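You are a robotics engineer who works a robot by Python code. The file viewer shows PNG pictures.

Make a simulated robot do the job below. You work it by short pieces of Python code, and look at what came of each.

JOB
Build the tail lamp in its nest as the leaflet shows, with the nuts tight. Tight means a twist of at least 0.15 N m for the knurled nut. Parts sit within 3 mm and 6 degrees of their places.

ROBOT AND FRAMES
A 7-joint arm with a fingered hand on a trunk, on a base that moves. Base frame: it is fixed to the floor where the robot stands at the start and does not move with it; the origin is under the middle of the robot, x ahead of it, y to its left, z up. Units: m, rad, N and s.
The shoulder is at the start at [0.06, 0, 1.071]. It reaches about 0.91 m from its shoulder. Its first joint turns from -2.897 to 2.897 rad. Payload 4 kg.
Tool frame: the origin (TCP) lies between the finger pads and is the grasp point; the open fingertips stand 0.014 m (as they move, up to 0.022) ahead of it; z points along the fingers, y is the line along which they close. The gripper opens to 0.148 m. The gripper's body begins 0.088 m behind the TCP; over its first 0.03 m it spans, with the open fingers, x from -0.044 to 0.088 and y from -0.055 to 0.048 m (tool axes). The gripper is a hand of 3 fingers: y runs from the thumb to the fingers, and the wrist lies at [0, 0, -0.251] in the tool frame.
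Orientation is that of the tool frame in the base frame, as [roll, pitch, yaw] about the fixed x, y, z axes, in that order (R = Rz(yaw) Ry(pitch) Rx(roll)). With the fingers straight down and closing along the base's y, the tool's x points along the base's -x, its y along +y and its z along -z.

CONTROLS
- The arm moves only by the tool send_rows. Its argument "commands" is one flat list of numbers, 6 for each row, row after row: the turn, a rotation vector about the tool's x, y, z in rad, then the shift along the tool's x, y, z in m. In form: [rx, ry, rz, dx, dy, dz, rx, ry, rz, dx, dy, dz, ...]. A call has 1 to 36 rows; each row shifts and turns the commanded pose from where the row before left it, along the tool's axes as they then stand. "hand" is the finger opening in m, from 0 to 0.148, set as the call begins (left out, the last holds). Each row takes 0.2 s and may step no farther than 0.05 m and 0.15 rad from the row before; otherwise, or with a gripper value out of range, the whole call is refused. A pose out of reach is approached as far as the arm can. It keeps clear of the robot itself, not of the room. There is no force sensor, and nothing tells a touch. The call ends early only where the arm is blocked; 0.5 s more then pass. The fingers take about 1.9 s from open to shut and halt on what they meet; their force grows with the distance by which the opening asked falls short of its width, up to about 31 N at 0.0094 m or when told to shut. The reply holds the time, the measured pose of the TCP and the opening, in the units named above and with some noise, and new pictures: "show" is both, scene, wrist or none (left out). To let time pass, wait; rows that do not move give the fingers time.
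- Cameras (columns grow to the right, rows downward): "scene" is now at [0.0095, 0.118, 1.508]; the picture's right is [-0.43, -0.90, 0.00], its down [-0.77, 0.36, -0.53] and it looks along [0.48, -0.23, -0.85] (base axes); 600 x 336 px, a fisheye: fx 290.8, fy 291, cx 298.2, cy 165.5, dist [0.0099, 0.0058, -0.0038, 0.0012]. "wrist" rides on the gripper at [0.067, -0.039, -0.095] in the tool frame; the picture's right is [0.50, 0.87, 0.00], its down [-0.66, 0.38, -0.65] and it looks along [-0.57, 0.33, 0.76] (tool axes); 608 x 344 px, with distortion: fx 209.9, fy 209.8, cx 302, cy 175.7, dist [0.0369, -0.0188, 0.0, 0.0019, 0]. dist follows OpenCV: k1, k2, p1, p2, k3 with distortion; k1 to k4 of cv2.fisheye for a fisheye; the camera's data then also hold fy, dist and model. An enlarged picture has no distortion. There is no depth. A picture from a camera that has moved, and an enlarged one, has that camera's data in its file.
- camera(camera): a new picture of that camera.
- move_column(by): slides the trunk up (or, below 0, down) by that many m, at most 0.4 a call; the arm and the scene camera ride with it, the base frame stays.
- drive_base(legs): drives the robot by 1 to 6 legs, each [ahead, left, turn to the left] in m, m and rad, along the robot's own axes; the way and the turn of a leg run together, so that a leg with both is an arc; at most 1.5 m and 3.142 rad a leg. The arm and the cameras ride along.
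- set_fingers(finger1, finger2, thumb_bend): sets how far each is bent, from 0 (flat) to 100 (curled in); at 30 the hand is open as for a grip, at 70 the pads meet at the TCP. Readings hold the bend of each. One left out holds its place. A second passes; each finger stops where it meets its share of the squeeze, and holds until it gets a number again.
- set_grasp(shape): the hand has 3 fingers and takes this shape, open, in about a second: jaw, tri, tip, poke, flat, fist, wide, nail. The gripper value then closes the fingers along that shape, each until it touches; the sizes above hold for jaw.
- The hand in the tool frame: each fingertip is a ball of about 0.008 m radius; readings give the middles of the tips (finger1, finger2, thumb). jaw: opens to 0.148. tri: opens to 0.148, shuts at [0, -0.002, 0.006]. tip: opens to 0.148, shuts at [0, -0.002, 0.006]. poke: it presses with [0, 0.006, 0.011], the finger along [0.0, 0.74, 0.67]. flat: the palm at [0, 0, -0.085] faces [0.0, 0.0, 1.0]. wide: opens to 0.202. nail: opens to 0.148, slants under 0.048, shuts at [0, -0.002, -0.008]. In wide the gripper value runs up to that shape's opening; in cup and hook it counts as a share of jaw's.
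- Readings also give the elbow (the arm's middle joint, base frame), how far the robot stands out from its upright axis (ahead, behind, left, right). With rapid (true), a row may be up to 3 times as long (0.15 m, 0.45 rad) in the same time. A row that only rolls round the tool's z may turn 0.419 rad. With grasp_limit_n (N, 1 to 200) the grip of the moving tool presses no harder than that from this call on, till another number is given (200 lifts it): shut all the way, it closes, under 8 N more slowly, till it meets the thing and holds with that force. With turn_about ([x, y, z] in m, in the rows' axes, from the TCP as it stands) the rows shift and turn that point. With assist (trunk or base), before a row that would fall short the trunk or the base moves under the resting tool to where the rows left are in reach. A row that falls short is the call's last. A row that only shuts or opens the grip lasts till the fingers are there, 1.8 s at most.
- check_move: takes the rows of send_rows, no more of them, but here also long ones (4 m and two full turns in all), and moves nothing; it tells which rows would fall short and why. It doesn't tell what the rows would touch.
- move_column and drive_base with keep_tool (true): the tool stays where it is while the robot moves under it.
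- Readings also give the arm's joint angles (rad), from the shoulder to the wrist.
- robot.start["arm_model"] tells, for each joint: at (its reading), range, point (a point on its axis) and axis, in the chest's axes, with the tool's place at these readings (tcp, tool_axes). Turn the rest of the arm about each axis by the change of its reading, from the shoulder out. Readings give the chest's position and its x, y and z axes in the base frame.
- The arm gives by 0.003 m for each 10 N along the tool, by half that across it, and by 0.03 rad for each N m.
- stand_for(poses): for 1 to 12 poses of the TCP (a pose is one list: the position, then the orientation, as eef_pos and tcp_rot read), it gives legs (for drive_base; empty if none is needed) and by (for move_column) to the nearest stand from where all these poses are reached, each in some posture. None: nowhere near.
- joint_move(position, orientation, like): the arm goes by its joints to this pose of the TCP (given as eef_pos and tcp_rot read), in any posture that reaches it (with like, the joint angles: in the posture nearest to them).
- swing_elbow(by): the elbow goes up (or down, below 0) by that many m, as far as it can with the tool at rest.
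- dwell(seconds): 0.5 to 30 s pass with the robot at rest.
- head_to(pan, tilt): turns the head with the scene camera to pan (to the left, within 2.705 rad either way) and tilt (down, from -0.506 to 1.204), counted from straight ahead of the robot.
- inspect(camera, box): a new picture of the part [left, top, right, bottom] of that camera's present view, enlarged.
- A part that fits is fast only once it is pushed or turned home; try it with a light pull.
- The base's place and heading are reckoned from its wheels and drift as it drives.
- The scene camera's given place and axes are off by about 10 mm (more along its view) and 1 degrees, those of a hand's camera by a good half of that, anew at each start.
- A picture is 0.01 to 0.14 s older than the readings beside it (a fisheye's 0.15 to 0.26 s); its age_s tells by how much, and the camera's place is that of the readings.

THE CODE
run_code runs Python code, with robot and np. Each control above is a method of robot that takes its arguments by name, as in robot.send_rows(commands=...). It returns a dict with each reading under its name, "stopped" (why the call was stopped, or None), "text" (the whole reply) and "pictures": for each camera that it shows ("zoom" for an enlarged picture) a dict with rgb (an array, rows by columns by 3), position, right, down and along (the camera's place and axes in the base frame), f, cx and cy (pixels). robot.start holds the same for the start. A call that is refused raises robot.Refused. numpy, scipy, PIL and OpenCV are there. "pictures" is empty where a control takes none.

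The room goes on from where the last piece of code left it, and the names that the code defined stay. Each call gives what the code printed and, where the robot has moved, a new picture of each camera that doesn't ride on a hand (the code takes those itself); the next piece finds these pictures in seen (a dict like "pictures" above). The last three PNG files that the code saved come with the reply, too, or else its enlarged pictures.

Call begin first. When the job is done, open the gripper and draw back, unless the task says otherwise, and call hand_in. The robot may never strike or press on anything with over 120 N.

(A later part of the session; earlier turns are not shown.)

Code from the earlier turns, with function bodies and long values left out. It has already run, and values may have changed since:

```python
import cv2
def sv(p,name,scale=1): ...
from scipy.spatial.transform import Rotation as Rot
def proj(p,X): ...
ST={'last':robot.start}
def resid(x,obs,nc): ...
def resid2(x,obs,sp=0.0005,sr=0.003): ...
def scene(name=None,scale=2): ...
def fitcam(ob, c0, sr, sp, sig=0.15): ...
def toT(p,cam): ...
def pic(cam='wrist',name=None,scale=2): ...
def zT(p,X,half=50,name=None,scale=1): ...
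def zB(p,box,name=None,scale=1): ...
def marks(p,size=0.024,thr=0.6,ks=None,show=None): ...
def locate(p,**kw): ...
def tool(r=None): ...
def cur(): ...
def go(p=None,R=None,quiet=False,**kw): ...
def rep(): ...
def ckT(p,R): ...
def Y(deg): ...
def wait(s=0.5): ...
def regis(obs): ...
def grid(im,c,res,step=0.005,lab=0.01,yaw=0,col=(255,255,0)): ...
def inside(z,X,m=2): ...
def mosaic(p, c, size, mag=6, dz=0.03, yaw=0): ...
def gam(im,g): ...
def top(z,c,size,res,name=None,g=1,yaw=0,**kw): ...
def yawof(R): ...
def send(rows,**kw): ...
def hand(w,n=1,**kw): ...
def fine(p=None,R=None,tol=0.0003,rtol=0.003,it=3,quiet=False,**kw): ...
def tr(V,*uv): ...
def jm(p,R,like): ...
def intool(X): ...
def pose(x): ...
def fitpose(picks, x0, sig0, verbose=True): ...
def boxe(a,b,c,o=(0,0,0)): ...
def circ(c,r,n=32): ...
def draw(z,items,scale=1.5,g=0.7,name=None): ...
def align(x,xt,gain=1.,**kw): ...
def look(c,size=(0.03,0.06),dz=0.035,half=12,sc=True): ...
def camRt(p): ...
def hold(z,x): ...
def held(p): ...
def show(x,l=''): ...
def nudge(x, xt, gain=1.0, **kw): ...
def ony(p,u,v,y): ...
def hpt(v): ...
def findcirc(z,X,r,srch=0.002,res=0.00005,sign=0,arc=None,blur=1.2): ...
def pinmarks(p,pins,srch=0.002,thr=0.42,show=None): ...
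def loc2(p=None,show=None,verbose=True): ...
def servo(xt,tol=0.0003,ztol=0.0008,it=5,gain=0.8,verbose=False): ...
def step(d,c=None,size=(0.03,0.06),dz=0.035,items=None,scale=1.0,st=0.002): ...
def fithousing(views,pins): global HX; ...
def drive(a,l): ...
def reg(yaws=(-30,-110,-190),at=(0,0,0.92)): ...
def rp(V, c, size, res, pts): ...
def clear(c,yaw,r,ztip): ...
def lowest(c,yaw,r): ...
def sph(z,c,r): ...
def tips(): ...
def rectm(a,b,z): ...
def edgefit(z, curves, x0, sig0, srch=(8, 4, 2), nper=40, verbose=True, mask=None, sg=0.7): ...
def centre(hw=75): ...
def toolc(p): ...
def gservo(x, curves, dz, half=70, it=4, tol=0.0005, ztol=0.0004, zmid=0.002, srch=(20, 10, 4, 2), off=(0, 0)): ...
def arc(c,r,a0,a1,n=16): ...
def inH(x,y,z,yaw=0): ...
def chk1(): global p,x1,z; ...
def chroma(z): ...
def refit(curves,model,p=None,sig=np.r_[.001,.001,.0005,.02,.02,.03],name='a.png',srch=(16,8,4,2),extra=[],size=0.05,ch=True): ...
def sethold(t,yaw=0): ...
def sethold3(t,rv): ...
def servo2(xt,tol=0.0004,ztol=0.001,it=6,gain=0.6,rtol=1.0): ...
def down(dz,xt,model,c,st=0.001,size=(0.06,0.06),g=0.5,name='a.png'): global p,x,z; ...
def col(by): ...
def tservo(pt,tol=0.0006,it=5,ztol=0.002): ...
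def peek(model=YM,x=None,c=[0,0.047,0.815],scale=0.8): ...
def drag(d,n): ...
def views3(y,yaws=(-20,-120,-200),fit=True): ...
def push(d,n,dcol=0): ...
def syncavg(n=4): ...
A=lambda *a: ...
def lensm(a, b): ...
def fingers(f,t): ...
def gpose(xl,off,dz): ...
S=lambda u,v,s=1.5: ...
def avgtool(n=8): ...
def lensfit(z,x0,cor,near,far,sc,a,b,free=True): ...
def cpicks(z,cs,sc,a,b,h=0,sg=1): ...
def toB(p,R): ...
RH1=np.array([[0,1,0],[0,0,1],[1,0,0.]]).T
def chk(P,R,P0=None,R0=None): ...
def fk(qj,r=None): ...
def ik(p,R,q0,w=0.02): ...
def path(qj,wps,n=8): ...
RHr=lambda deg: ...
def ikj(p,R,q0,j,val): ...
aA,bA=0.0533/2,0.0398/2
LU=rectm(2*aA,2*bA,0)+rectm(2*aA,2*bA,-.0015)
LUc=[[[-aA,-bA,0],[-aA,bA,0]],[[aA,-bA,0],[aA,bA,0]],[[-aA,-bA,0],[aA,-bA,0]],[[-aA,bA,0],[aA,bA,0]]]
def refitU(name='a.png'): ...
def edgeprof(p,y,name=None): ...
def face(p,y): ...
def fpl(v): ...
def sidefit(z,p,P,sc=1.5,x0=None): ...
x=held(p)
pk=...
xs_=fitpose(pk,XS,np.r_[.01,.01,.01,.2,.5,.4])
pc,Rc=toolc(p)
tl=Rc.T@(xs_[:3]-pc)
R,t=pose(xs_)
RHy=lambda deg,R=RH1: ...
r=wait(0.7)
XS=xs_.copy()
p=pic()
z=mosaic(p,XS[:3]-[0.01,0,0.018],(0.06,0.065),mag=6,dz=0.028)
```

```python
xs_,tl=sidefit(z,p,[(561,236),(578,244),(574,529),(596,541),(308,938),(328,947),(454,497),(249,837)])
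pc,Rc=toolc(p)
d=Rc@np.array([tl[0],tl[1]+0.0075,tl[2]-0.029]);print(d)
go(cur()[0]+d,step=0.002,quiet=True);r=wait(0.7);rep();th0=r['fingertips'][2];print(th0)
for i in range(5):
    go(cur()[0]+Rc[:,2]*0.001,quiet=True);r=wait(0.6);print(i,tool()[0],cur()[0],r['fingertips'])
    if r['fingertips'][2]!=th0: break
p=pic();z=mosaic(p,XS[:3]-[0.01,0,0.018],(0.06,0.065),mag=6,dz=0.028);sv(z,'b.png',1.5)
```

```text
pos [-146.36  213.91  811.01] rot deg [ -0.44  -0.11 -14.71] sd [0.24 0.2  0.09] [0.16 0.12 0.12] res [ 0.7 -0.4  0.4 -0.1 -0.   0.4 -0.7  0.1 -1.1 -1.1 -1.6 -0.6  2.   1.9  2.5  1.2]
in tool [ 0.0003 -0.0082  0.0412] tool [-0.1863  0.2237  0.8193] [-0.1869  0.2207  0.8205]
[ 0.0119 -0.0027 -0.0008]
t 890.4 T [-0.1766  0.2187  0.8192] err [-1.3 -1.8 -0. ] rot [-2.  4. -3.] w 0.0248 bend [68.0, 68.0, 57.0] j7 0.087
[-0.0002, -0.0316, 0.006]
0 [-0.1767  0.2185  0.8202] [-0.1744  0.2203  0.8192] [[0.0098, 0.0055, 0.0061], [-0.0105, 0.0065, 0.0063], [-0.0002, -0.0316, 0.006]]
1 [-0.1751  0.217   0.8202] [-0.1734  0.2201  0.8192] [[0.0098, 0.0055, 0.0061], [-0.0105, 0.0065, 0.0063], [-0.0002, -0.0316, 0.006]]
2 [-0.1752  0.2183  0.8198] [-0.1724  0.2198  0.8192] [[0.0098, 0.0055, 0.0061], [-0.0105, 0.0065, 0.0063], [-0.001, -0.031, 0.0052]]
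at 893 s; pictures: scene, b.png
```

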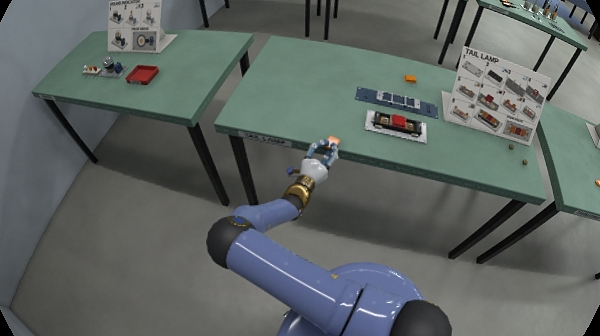

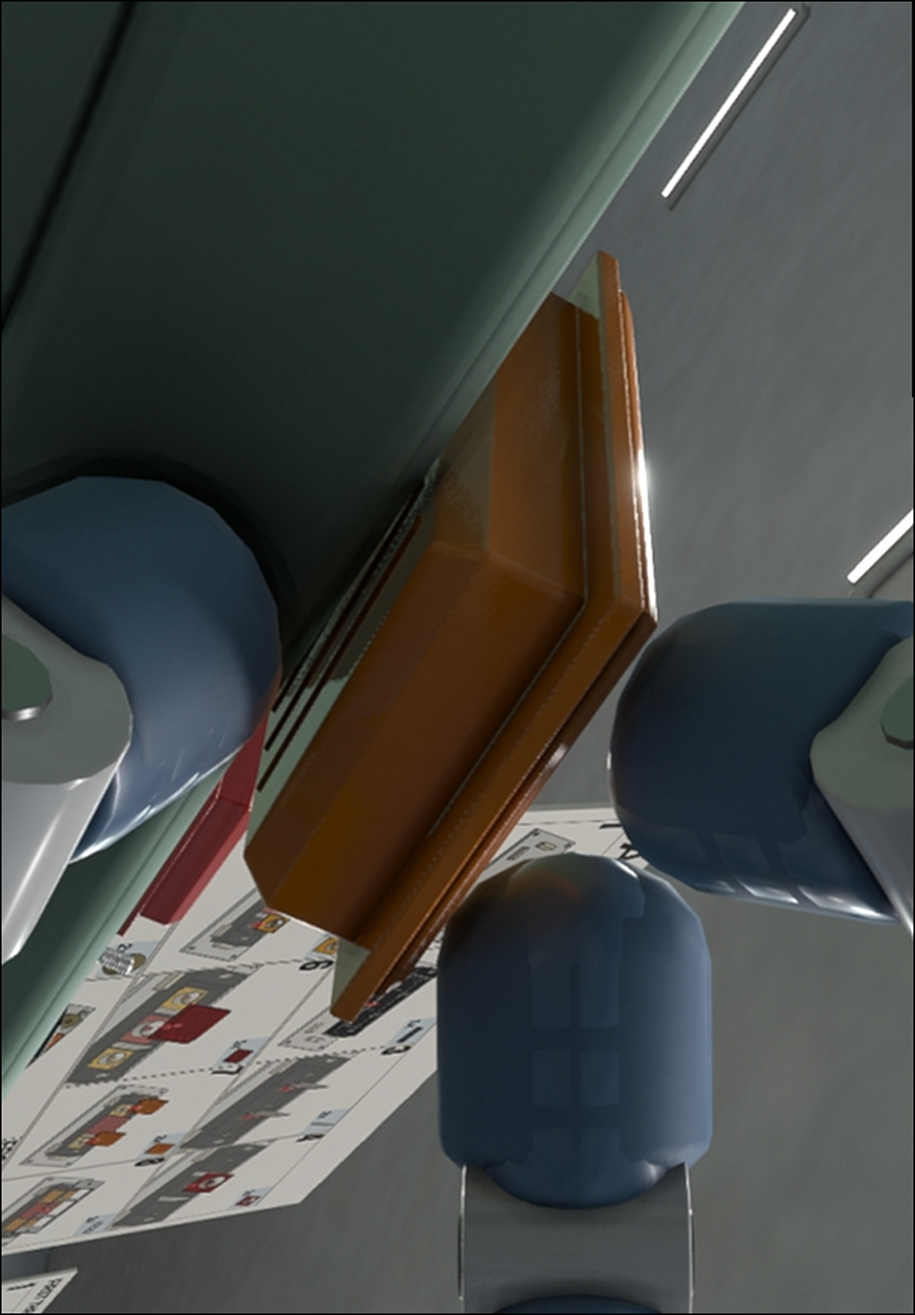

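```python
xs_,tl=sidefit(z,p,[(599,250),(616,258),(618,597),(643,611),(331,1012),(353,1022),(489,557),(267,907)])
R,t=pose(xs_);pc,Rc=toolc(p)
for nm,tp in zip(('f1','f2','th'),ST['last']['fingertips']): print(nm,(R.T@(pc+Rc@np.array(tp)-t)*1000).round(1),(pc+Rc@np.array(tp)).round(4))
```

```text
pos [-147.33  213.76  811.52] rot deg [ -0.41   0.17 -14.29] sd [0.19 0.18 0.08] [0.15 0.11 0.11] res [ 0.5 -0.5  0.9  0.3  0.1  0.9 -0.3  0.2 -1.6 -1.9 -2.  -0.8  2.   3.   3.   1. ]
in tool [ 0.0002 -0.0068  0.0279] tool [-0.1744  0.2203  0.8184] [-0.1752  0.2183  0.8198]
f1 [-21.9   9.5  12.3] [-0.1661  0.2284  0.8238]
f2 [-21.6 -10.8  13.3] [-0.1709  0.2087  0.8249]
th [-22.7  -1.3 -24.2] [-0.1698  0.2179  0.7874]
at 893 s; pictures: none, as the robot has not moved
```

```python
go(cur()[0]+[-0.0013,0,0],quiet=True);r=wait(0.6);print(r['fingertips'])
for tb in(59.3,60.5,61.6,62.6,63.5,64.3):
    r=robot.set_fingers(thumb_bend=tb);ST['last']=r;print(tb,r['bend'],r['fingertips'],r['gripper_width'])
    if r['fingertips'][2][2]>0.0082: print('wedging');break
r=wait(0.5);rep()
p=pic();z=mosaic(p,XS[:3]-[0.01,0,0.018],(0.06,0.065),mag=6,dz=0.028);sv(z,'b.png',1.5)
```

```text
[[0.0098, 0.0055, 0.0061], [-0.0105, 0.0065, 0.0063], [0.0006, -0.0326, 0.0063]]
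59.3 [68.0, 68.0, 59.0] [[0.0098, 0.0055, 0.0061], [-0.0105, 0.0065, 0.0063], [0.0001, -0.0295, 0.0054]] 0.0211
60.5 [68.0, 68.0, 60.0] [[0.0098, 0.0055, 0.0061], [-0.0105, 0.0065, 0.0063], [0.0001, -0.0268, 0.006]] 0.0195
61.6 [68.0, 68.0, 61.0] [[0.0098, 0.0055, 0.0061], [-0.0105, 0.0065, 0.0063], [-0.0005, -0.0249, 0.0058]] 0.0177
62.6 [68.0, 68.0, 62.0] [[0.0098, 0.0055, 0.0061], [-0.0105, 0.0065, 0.0063], [0.0003, -0.0223, 0.0059]] 0.0152
63.5 [68.0, 67.0, 64.0] [[0.0098, 0.0061, 0.007], [-0.0116, 0.0064, 0.0071], [0.0004, -0.02, 0.0077]] 0.0141
64.3 [67.0, 68.0, 64.0] [[0.0104, 0.0065, 0.0055], [-0.0105, 0.0069, 0.0059], [-0.0005, -0.02, 0.0061]] 0.0132
t 901.0 T [-0.1739  0.2174  0.8194] err [-0.1 -2.5  0.2] rot [-1.  4. -3.] w 0.0131 bend [67.0, 68.0, 64.0] j7 0.091
at 901 s; pictures: scene, b.png
```

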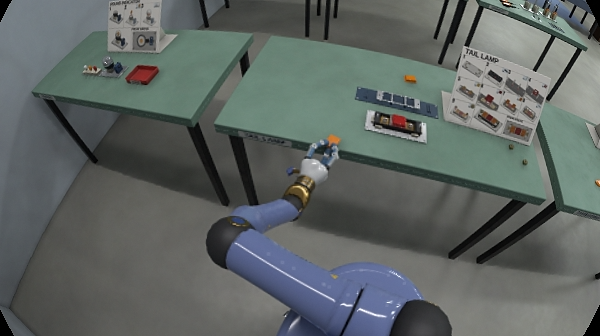

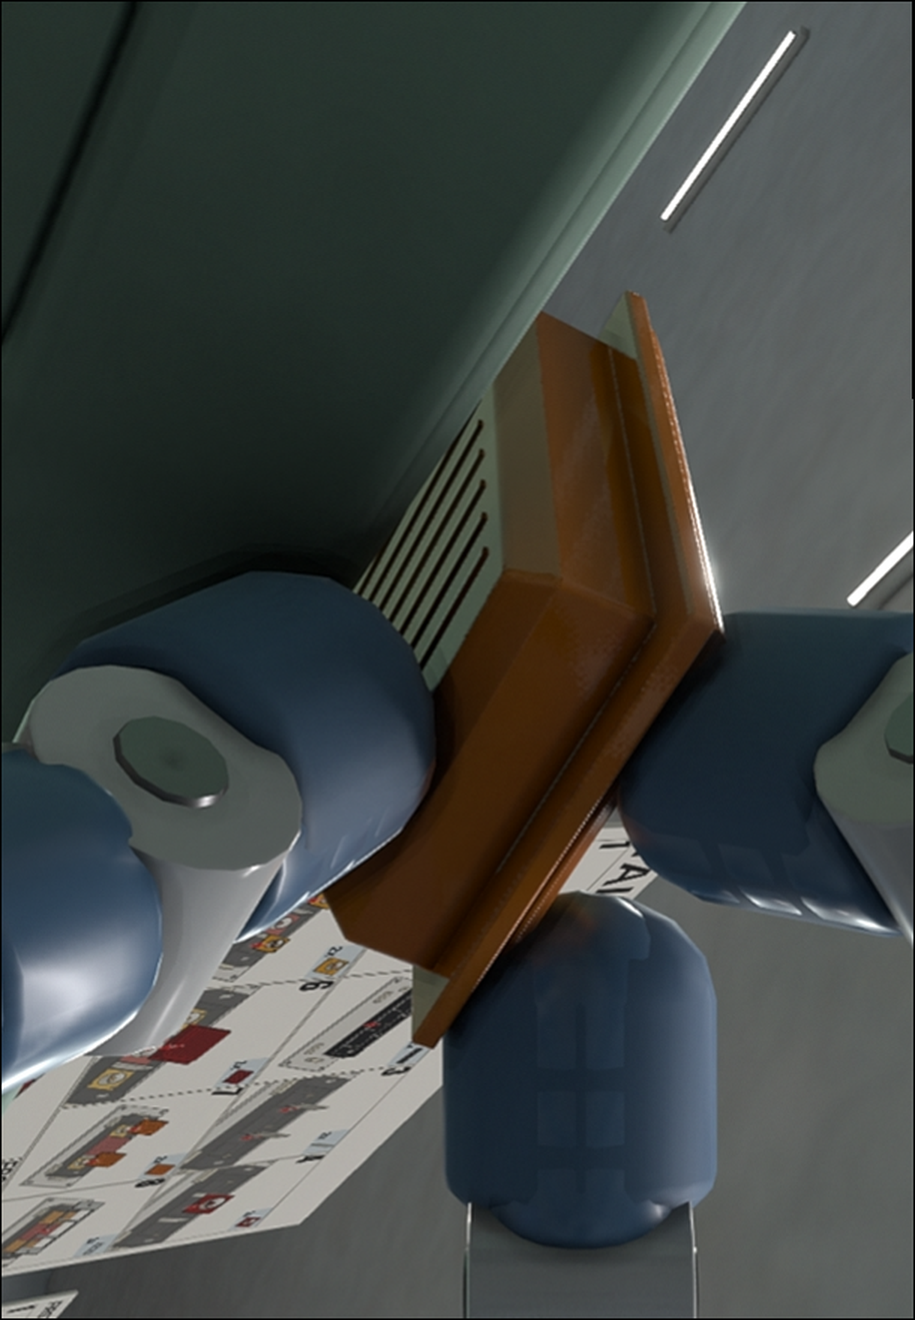

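```python
ax=cur()[1][:,2]
go(cur()[0]-ax*0.007,step=0.0015,quiet=True);r=wait(0.7);rep();print(r['fingertips'])
for tb in(63,61.8,60.5,59.3):
    r=robot.set_fingers(thumb_bend=tb);ST['last']=r;print(tb,r['bend'],r['fingertips'],r['gripper_width'])
r=wait(0.5)
p=pic();z=mosaic(p,XS[:3]-[0.015,0,0.018],(0.06,0.065),mag=6,dz=0.028);sv(z,'b.png',1.5)
```

```text
t 903.0 T [-0.1806  0.2194  0.8201] err [-0.1 -2.1  0.9] rot [-3.  3. -3.] w 0.0131 bend [67.0, 68.0, 64.0] j7 0.089
[[0.0104, 0.0065, 0.0055], [-0.0105, 0.0069, 0.0059], [-0.0005, -0.02, 0.0061]]
63 [68.0, 67.0, 64.0] [[0.0104, 0.0065, 0.0055], [-0.011, 0.0079, 0.0062], [-0.0007, -0.0209, 0.0063]] 0.0149
61.8 [68.0, 68.0, 61.0] [[0.0095, 0.0052, 0.0049], [-0.0105, 0.0049, 0.0063], [0.0001, -0.0254, 0.0062]] 0.0175
60.5 [68.0, 68.0, 61.0] [[0.0095, 0.0052, 0.0049], [-0.0105, 0.0049, 0.0063], [0.0, -0.0265, 0.0061]] 0.0187
59.3 [68.0, 68.0, 60.0] [[0.0095, 0.0052, 0.0049], [-0.0105, 0.0049, 0.0063], [0.0001, -0.0286, 0.006]] 0.0208
at 908 s; pictures: scene, b.png
```

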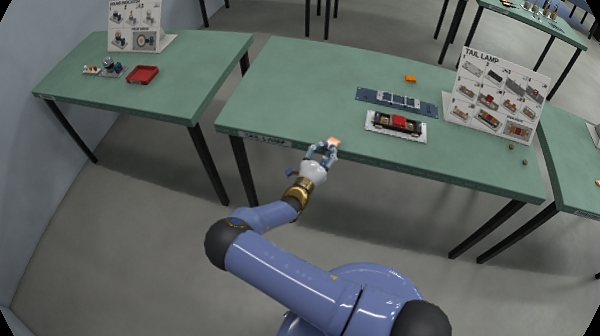

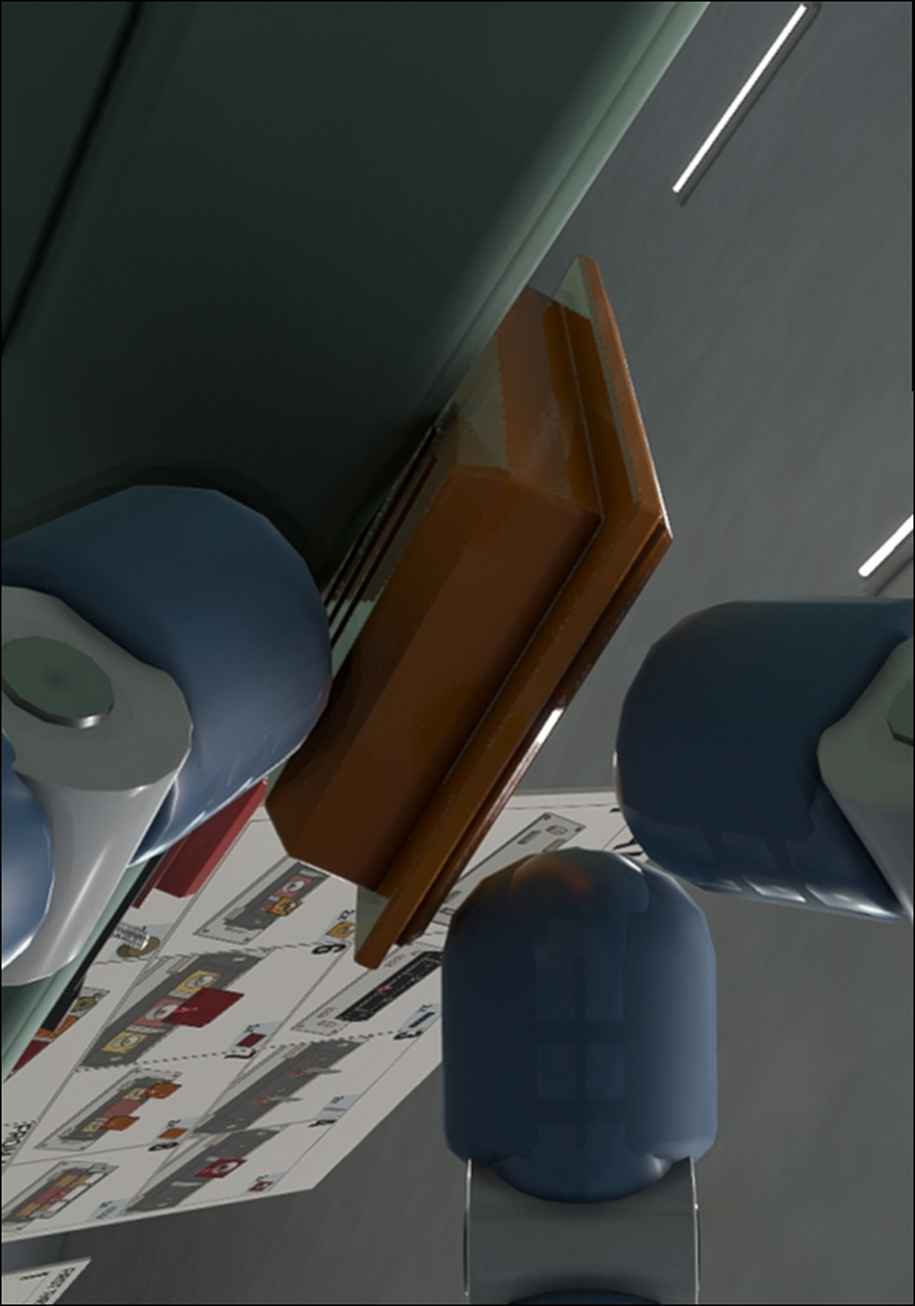

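```python
xs_,tl=sidefit(z,p,[(580,254),(596,262),(640,501),(664,514),(354,960),(376,970),(510,472),(287,854)])
R,t=pose(xs_);pc,Rc=toolc(p)
for nm,tp in zip(('f1','f2','th'),ST['last']['fingertips']): print(nm,(R.T@(pc+Rc@np.array(tp)-t)*1000).round(1),(pc+Rc@np.array(tp)).round(4))
```

```text
pos [-148.87  213.2   811.69] rot deg [ -0.22   0.01 -21.36] sd [0.21 0.19 0.09] [0.15 0.11 0.12] res [ 0.3 -0.4  0.7 -0.1  0.   0.7 -0.2  0.  -1.6 -1.6 -2.1 -0.8  2.4  3.1  3.4  1.3]
in tool [-0.0005 -0.0073  0.0324] tool [-0.1802  0.2216  0.8191] [-0.1807  0.2193  0.8202]
f1 [-28.6   6.5  12.5] [-0.1731  0.2297  0.8242]
f2 [-24.6 -13.2  12.3] [-0.1766  0.21    0.824 ]
th [-26.3  -2.8 -21.2] [-0.1744  0.2201  0.7905]
at 908 s; pictures: none, as the robot has not moved
```

```python
XS=xs_.copy();XS[3:5]=0
r=robot.set_fingers(thumb_bend=55);ST['last']=r
go(cur()[0]+[-0.06,0.005,0.001],step=0.006,quiet=True)
go([-0.25,0.219,0.88],RH1,step=0.02,rstep=0.05,quiet=True)
go([-0.27,0.22,0.93],Y(-90),rstep=0.07,step=0.02);print(ST['last']['joint angles'])
drive(0.14,0.0);syncavg();rep()
r=robot.set_fingers(finger1=65,finger2=65,thumb_bend=37);ST['last']=r
Ru=Y(-90-21.4);pu=XS[:3]+Ru@[0,0.029,0]
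go(np.r_[pu[:2],0.845],Ru,step=0.02);r=wait(0.7);print(r['fingertips'],r['joint angles'])
p=pic();z=mosaic(p,XS[:3],(0.085,0.085),mag=5,dz=0.006)
x2=edgefit(chroma(z),LUc,XS,np.r_[.005,.005,.002,1e-4,1e-4,.05],srch=(40,24,12,4,2))
pc,Rc=toolc(p);tl=Rc.T@(x2[:3]-pc);print('in tool',tl,tool()[0])
draw(z,[(LU,x2,(0,255,0))],scale=1.3,name='a.png')
```

```text
t 917.5 T [-0.2701  0.2167  0.9304] err [-0.1 -3.3  0.4] rot [ 3. -3.  1.] w 0.0275 bend [68.0, 68.0, 56.0] j7 0.323
[-0.583, 0.665, -0.204, 1.628, 0.168, 0.862, 0.323]
None [-0.1291, 0.0062, -0.197] T base [-0.642   0.0001  0.    ]
t 924.0 T [-0.1297  0.218   0.9311] err [ 0.4  0.3 -0.2] rot [-0. -0.  0.] w 0.0275 bend [68.0, 68.0, 56.0] j7 0.325
t 926.8 T [-0.1242  0.2004  0.8448] err [-2.4 -2.2 -0.2] rot [-0.  5. -2.] w 0.068 bend [65.0, 65.0, 38.0] j7 0.578
[[0.0154, 0.0099, 0.0059], [-0.015, 0.0082, 0.0052], [-0.0006, -0.0735, 0.0064]] [-0.581, 0.84, -0.25, 1.637, 0.288, 0.705, 0.576]
edge fit [-148.57  213.31  811.76] [ -0.     0.   -20.65] n 264 med 0.32 in 1.0
in tool [-0.0001 -0.0279  0.0332] [-0.1244  0.2004  0.8445]
at 927 s; pictures: scene, a.png
```

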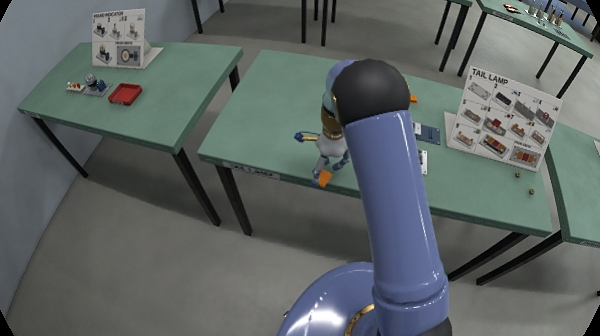

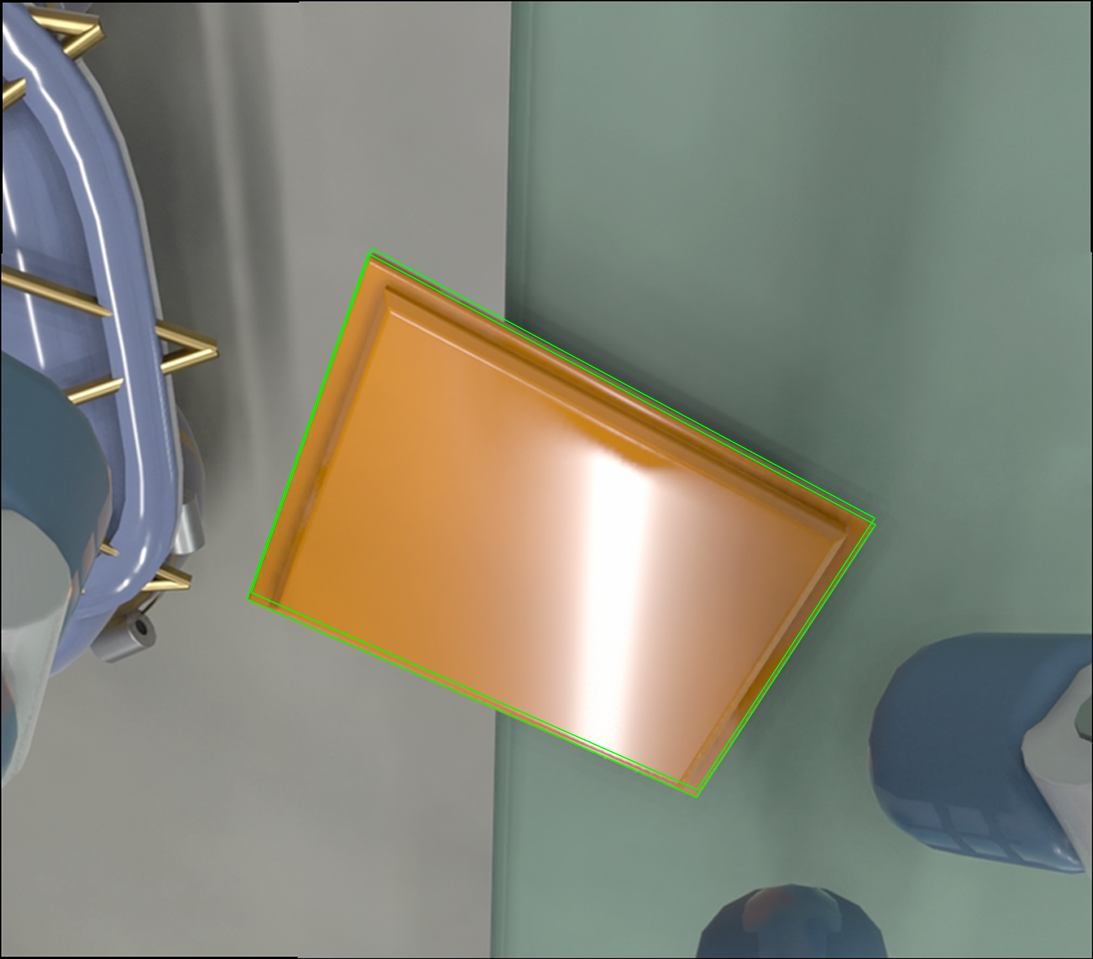

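```python
def face2(z,y0,y1):
    xs=np.arange(-0.172,-0.145,0.0001);ys=np.linspace(y0,y1,15)
    P=np.array([[x_,y_,0.797] for x_ in xs for y_ in ys]);uv=proj(z,P).astype(np.float32)
    I=cv2.remap(z['rgb'].astype(np.float32),uv[:,0].reshape(len(xs),-1),uv[:,1].reshape(len(xs),-1),cv2.INTER_LINEAR).mean(1)
    c=(I[:,1]-I[:,0])/(I[:,1]+I[:,0]);g=np.convolve(np.gradient(c),np.ones(3)/3,'same');g[:3]=g[-3:]=0;return xs[g.argmax()]
print('face',face2(z,0.243,0.256),face2(z,0.165,0.18),x2[:3])
col(-0.014);col(-0.0137);rep()
for tb in(40,41.5,43,44):
    r=robot.set_fingers(thumb_bend=tb);ST['last']=r;print(tb,r['bend'],r['fingertips'],r['gripper_width'])
wait(0.5)
p=pic();x3=x2.copy();x3[:3]+=Rc@[0,0.0025,0];z=mosaic(p,x3[:3],(0.095,0.085),mag=5,dz=0.006)
x3=edgefit(chroma(z),[[[-aA,bA,-.0015],[aA,bA,-.0015]],[[-aA,-bA,0],[aA-0.006,-bA,0]],[[-aA,bA,0],[-aA,bA-0.007,0]],[[aA,bA,0],[aA,bA-0.004,0]]],x3,np.r_[.003,.003,.001,1e-4,1e-4,.05],srch=(24,12,4,2))
pc,Rc=toolc(p);tl=Rc.T@(x3[:3]-pc);print('in tool',tl,'face',face2(z,0.243,0.256))
draw(z,[(LU,x3,(0,255,0))],scale=1.3,name='a.png')
```

```text
face -0.1564000000000017 -0.15630000000000172 [-0.1486  0.2133  0.8118]
t 930.1 T [-0.1229  0.2014  0.8184] err [-1.1 -1.2  1.1] rot [-1.  3. -1.] w 0.068 bend [65.0, 65.0, 38.0] j7 0.569
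40 [65.0, 65.0, 41.0] [[0.0154, 0.0099, 0.0059], [-0.015, 0.0082, 0.0052], [-0.0004, -0.0663, 0.0062]] 0.0609
41.5 [65.0, 65.0, 42.0] [[0.0154, 0.0099, 0.0059], [-0.015, 0.0082, 0.0052], [0.0003, -0.0632, 0.0063]] 0.0582
43 [65.0, 65.0, 44.0] [[0.016, 0.0088, 0.0055], [-0.0162, 0.0087, 0.0043], [0.0008, -0.0595, 0.0071]] 0.0542
44 [65.0, 64.0, 44.0] [[0.0148, 0.01, 0.0054], [-0.0147, 0.0103, 0.0053], [0.0, -0.0556, 0.0055]] 0.0532
edge fit [-145.87  212.28  811.77] [ -0.    0.  -21.6] n 144 med 0.26 in 0.95
in tool [-0.0005 -0.0243  0.0065] face -0.15680000000000166
at 935 s; pictures: scene, a.png
```

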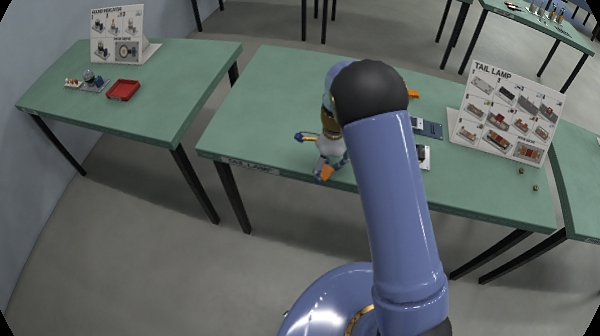

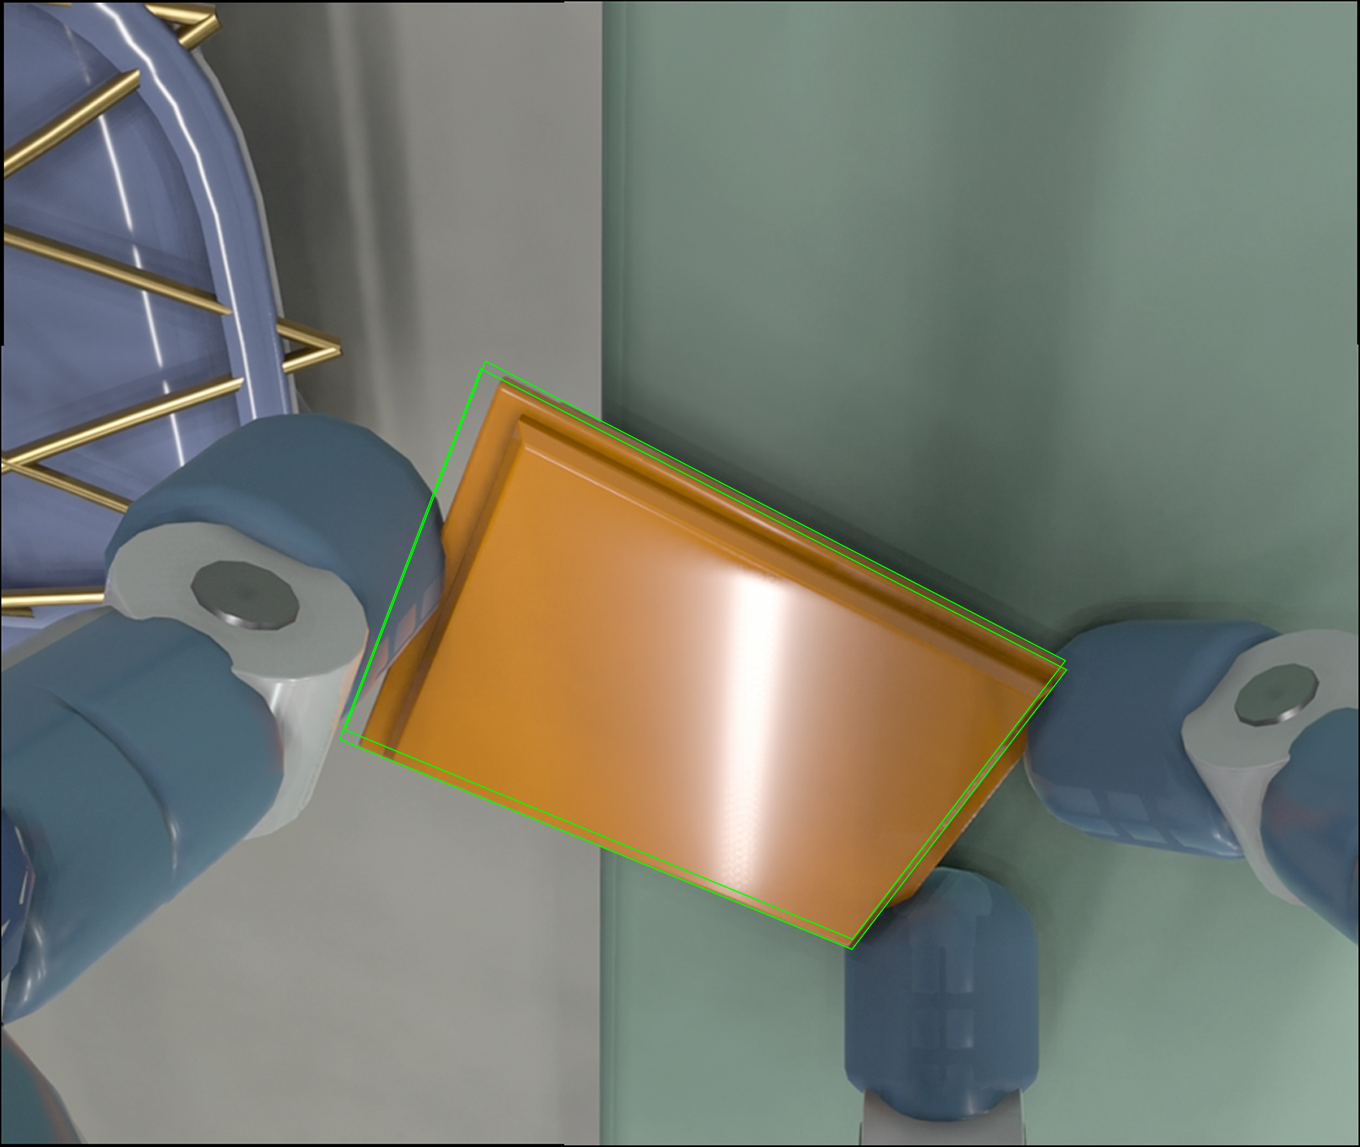

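```python
LUn=[[[-aA,bA,-.0015],[aA-0.004,bA,-.0015]],[[-aA,-bA,0],[aA-0.006,-bA,0]],[[-aA,bA,0],[-aA,bA-0.008,0]],[[-aA,-bA,0],[-aA,-bA+0.006,0]]]
x3=fitpose(cpicks(z,[(-1,1,500,386),(-1,-1,359,744)],1.3,aA,bA),x3,np.r_[.003,.003,.0005,1e-4,1e-4,.02])
x3=edgefit(chroma(z),LUn,x3,np.r_[.001,.001,.0007,1e-4,1e-4,.02],srch=(6,4,2));hold(z,x3)
print('m',x3[0]-face2(z,0.243,0.256))
xt=np.r_[x3[0]-0.001,x3[1],x3[2],0,0,0]
nudge(x3,xt,1.0,rstep=0.03,step=0.002);rep()
def measU(name='a.png'):
    p=pic();x=held(p);z=mosaic(p,x[:3],(0.11,0.085),mag=5,dz=0.006)
    x=edgefit(chroma(z),LUn,x,np.r_[.002,.002,.0007,1e-4,1e-4,.03],srch=(12,6,4,2));hold(z,x)
    f=face2(z,x[1]+0.03,x[1]+0.042);print('face',f,'m',x[0]-f)
    draw(z,[(LU,x,(0,255,0))],scale=1.1,name=name);return x,f
x,f=measU()
```

```text
pos [-144.71  210.71  810.61] rot deg [ -0.    -0.   -21.66] sd [0.14 0.23 0.36] [0.01 0.01 0.21] res [ 0.6 -1.2 -0.8  1.9]
edge fit [-144.38  211.66  811.73] [ -0.    -0.   -21.52] n 156 med 0.25 in 0.96
m 0.012424180228512938
t 938.3 T [-0.1222  0.2095  0.8181] err [-1.6 -1.7  0.8] rot [-4.  1. -5.] w 0.0532 bend [65.0, 65.0, 44.0] j7 0.291
edge fit [-145.04  211.2   812.29] [-0.17 -0.19 -0.26] n 156 med 0.25 in 0.96
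face -0.15890000000000143 m 0.013860824623085882
at 938 s; pictures: scene, a.png
```

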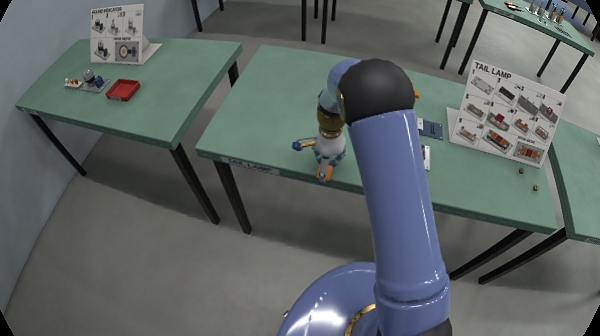

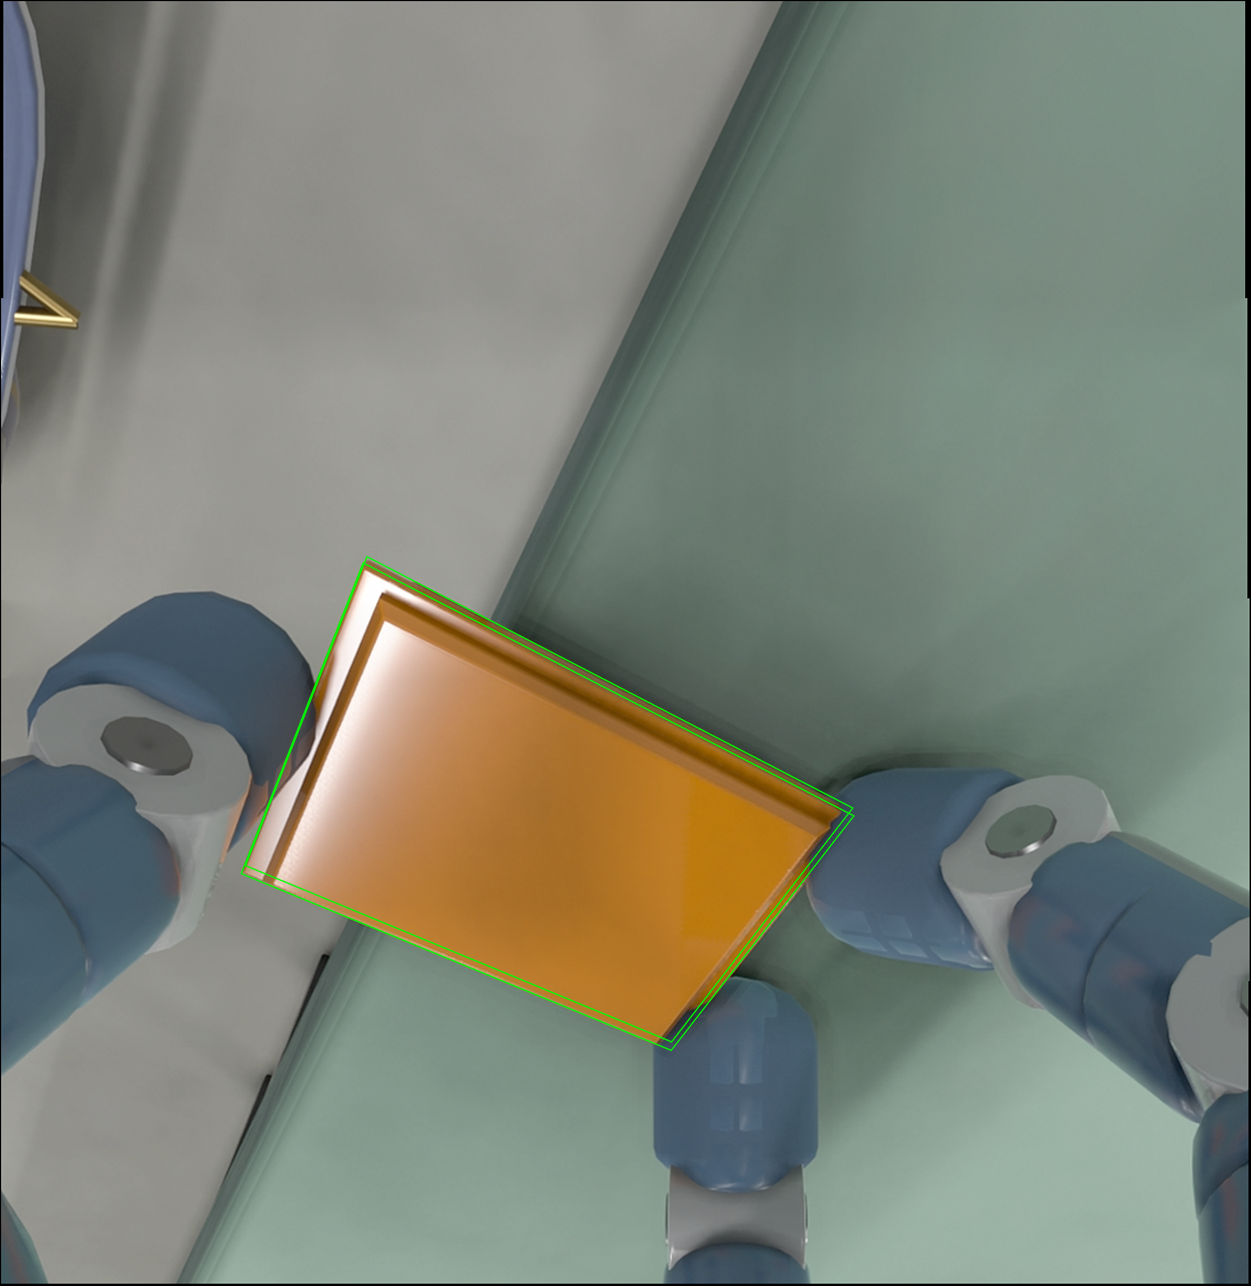

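```python
def face3(z,y0,y1):
    f=face2(z,y0,y1);c=z['position']
    return c[0]+(f-c[0])*(c[2]-0.755)/(c[2]-0.797) if c[0]<f else f
def measU(name='a.png'):
    p=pic();x=held(p);z=mosaic(p,x[:3],(0.11,0.085),mag=5,dz=0.006)
    x=edgefit(chroma(z),LUn,x,np.r_[.002,.002,.0007,1e-4,1e-4,.03],srch=(24,12,6,4,2));hold(z,x)
    f=face3(z,x[1]+0.03,x[1]+0.042);print('face',round(f,4),'m',round(x[0]-f,4),'dark line',face(p,x[1]+0.04)[0].round(4))
    draw(z,[(LU,x,(0,255,0))],scale=1.1,name=name);return x,f
r=robot.set_fingers(thumb_bend=43);r=robot.set_fingers(thumb_bend=41.5);ST['last']=r;wait(0.5)
x,f=measU()
for i in range(5):
    e=x[0]-f-0.006
    if e<0.0005: break
    go(cur()[0]+[-min(e*0.75,0.002),0,0],quiet=True);wait(0.7)
    x,f=measU()
```

```text
edge fit [-146.14  211.05  812.3 ] [-0.18 -0.18 -0.37] n 152 med 0.28 in 1.0
face -0.1567 m 0.0105 dark line -0.1566
edge fit [-147.96  210.46  812.81] [-0.22 -0.22 -0.07] n 154 med 0.33 in 1.0
face -0.1574 m 0.0094 dark line -0.1573
edge fit [-152.87  211.44  812.26] [-0.18 -0.17 -0.57] n 156 med 0.23 in 0.96
face -0.158 m 0.0052 dark line -0.1578
at 944 s; pictures: scene, a.png
```

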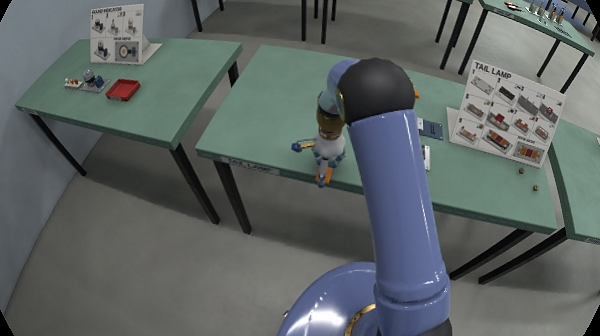

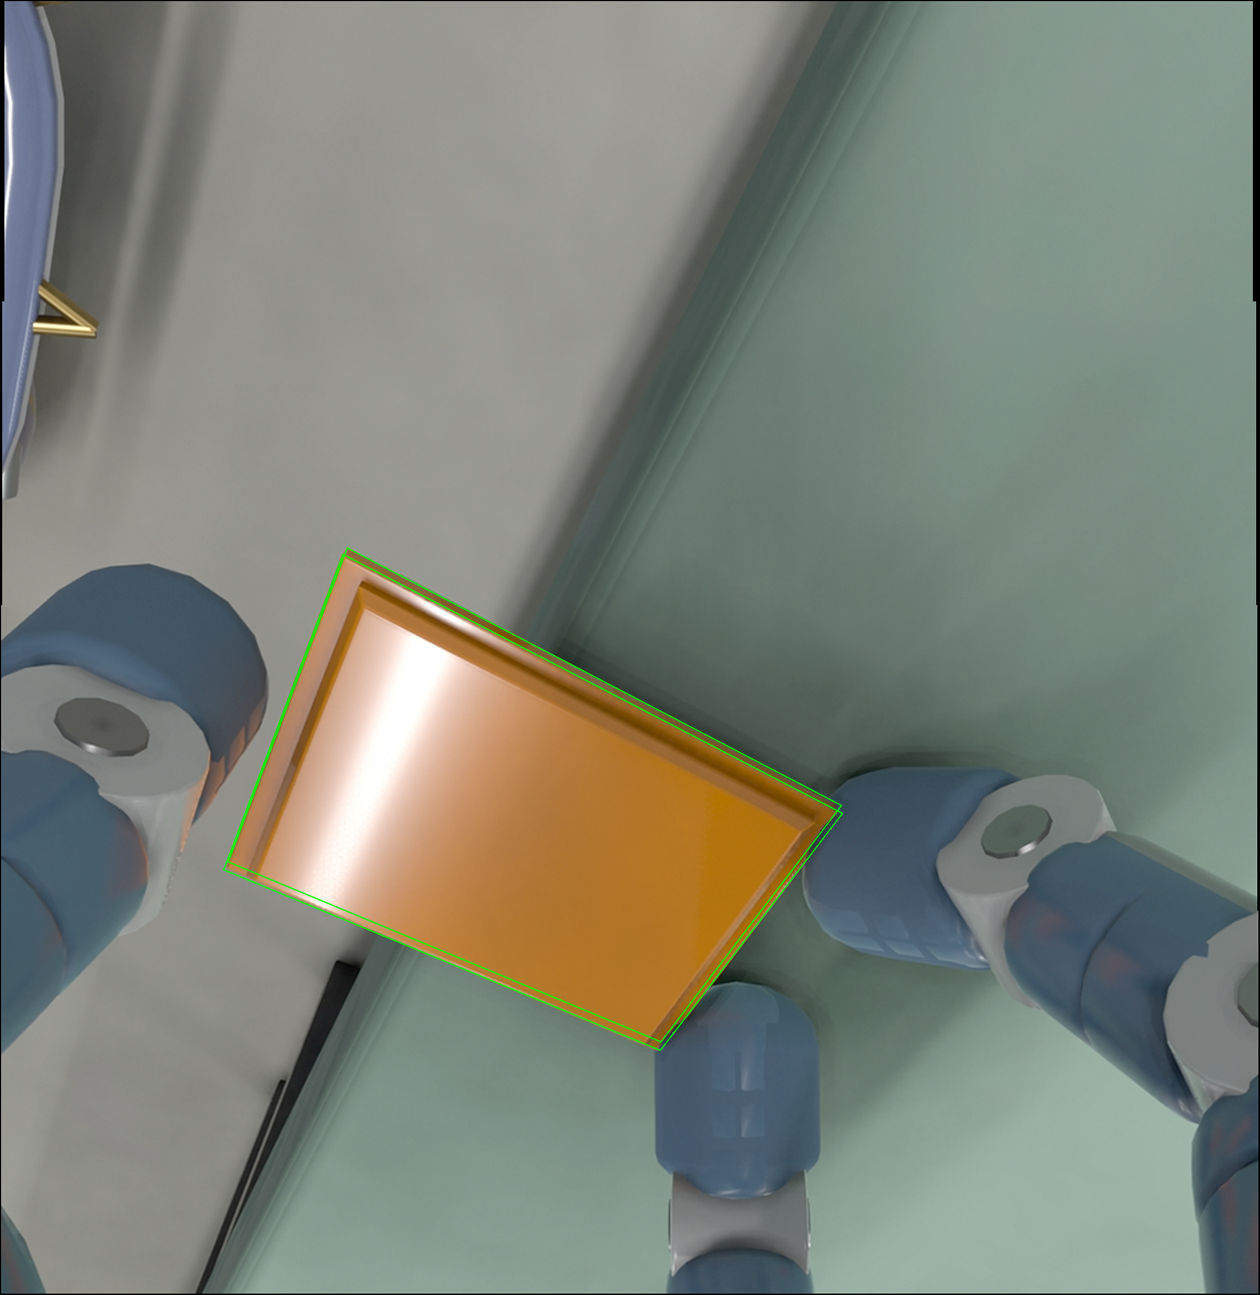

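```python
r=robot.set_fingers(finger1=63.5,finger2=63.5,thumb_bend=38);r=robot.set_fingers(finger1=59,finger2=59);ST['last']=r;wait(0.5)
col(0.0277)
p=pic();z=mosaic(p,x[:3],(0.11,0.085),mag=5,dz=0.006)
x2=edgefit(chroma(z),LUc,np.r_[x[:3],0,0,x[5]],np.r_[.003,.003,.002,1e-4,1e-4,.05],srch=(24,12,4,2));print('m',x2[0]-face3(z,x[1]+0.03,x[1]+0.042))
XS=x2.copy()
go([-0.13,0.212,0.93],step=0.015,quiet=True)
drive(-0.14,0.0);syncavg()
go([-0.24,0.212,0.87],RH1,rstep=0.07,step=0.02);wait(0.5);print(ST['last']['joint angles'])
r=robot.set_fingers(finger1=68,finger2=68,thumb_bend=57);ST['last']=r;wait(1.0)
go([-0.225,0.212,0.82],step=0.01,quiet=True);go([-0.199,0.212,0.82],step=0.005);r=wait(0.7);print(r['fingertips'])
p=pic();z=mosaic(p,XS[:3]-[0.01,0,0.018],(0.06,0.065),mag=6,dz=0.028);sv(z,'b.png',1.5)
```

```text
edge fit [-151.89  210.72  811.88] [-0.    0.   -0.31] n 264 med 0.38 in 0.94
m 0.005232015521032807
None [-0.2699, 0.0333, -0.199] T base [-0.7853 -0.0032  0.    ]
t 960.9 T [-0.2391  0.2131  0.8719] err [0.9 1.1 1.9] rot [3. 5. 4.] w 0.0734 bend [59.0, 59.0, 39.0] j7 0.728
[-1.642, 1.677, -0.846, 2.054, 1.164, -0.785, 0.728]
t 966.7 T [-0.1989  0.2125  0.8198] err [ 0.1  0.5 -0.2] rot [2. 3. 1.] w 0.0265 bend [68.0, 68.0, 56.0] j7 0.653
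[[0.01, 0.0064, 0.0062], [-0.0106, 0.006, 0.0057], [-0.0007, -0.0335, 0.0067]]
at 967 s; pictures: scene, b.png
```

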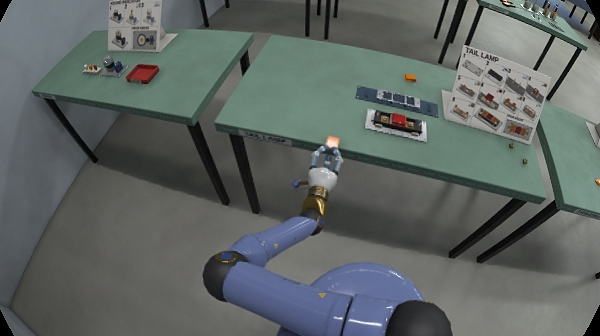

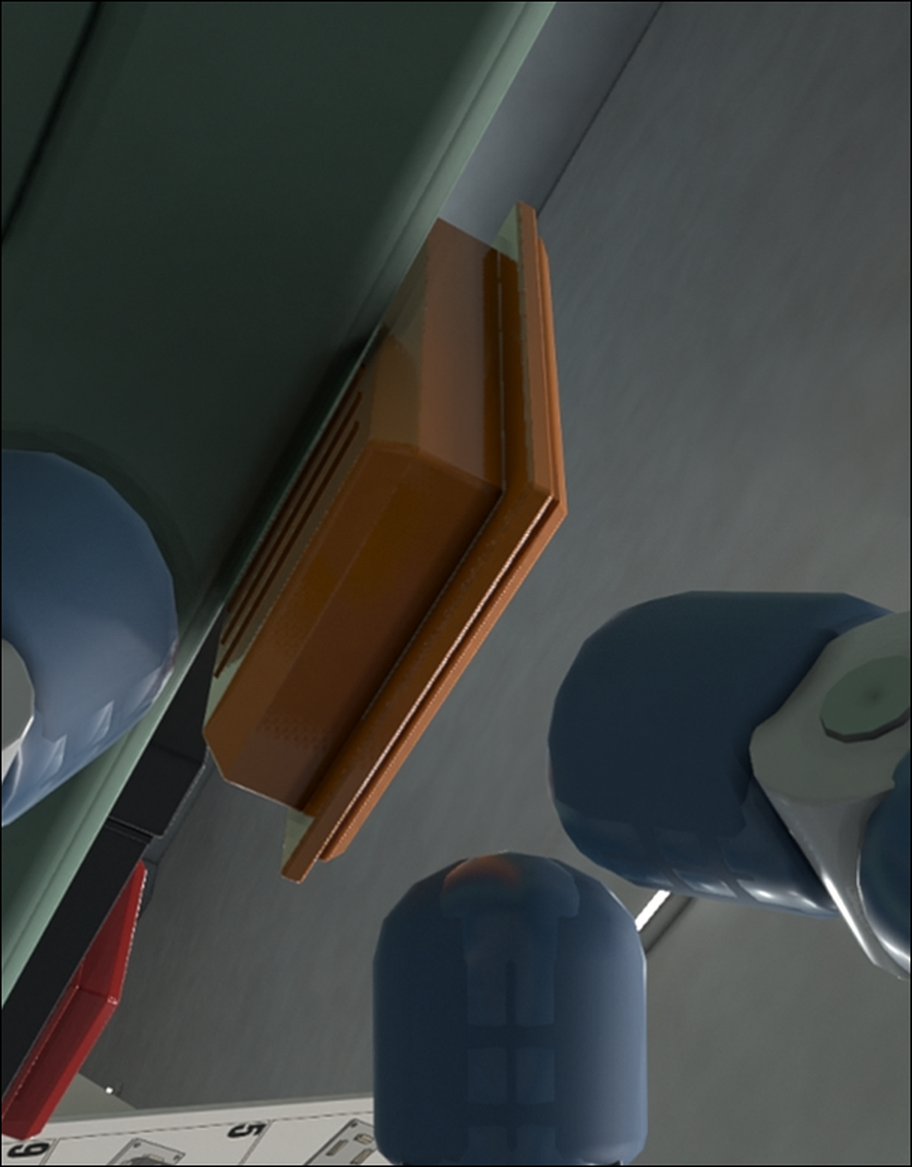

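```python
xs_,tl=sidefit(z,p,[(518,201),(534,209),(535,486),(555,496),(281,875),(301,884),(418,452),(225,781)])
pc,Rc=toolc(p)
d=Rc@np.array([tl[0],tl[1]+0.009,tl[2]-0.026]);print(d)
go(cur()[0]+d,step=0.003,quiet=True);r=wait(0.7);rep();print(r['fingertips'])
XS=xs_.copy()
p=pic();z=mosaic(p,XS[:3]-[0.01,0,0.018],(0.06,0.065),mag=6,dz=0.028);sv(z,'b.png',1.5)
```

```text
pos [-152.55  210.94  810.48] rot deg [-0.15  0.23 -0.73] sd [0.3  0.15 0.09] [0.16 0.13 0.13] res [ 0.6 -0.2 -0.1 -0.7  0.3  0.7 -0.5 -0.1 -0.9 -0.9 -1.8 -0.6  2.6  2.9  2.3  0.6]
in tool [-0.0031 -0.0061  0.0466] tool [-0.1992  0.214   0.8167] [-0.199   0.2125  0.8199]
[ 0.0207 -0.0031  0.0028]
t 970.1 T [-0.177   0.2099  0.8215] err [ 1.4  1.  -1.3] rot [2. 3. 1.] w 0.0265 bend [68.0, 68.0, 56.0] j7 0.66
[[0.01, 0.0064, 0.0062], [-0.0106, 0.006, 0.0057], [-0.0007, -0.0335, 0.0067]]
at 970 s; pictures: scene, b.png
```

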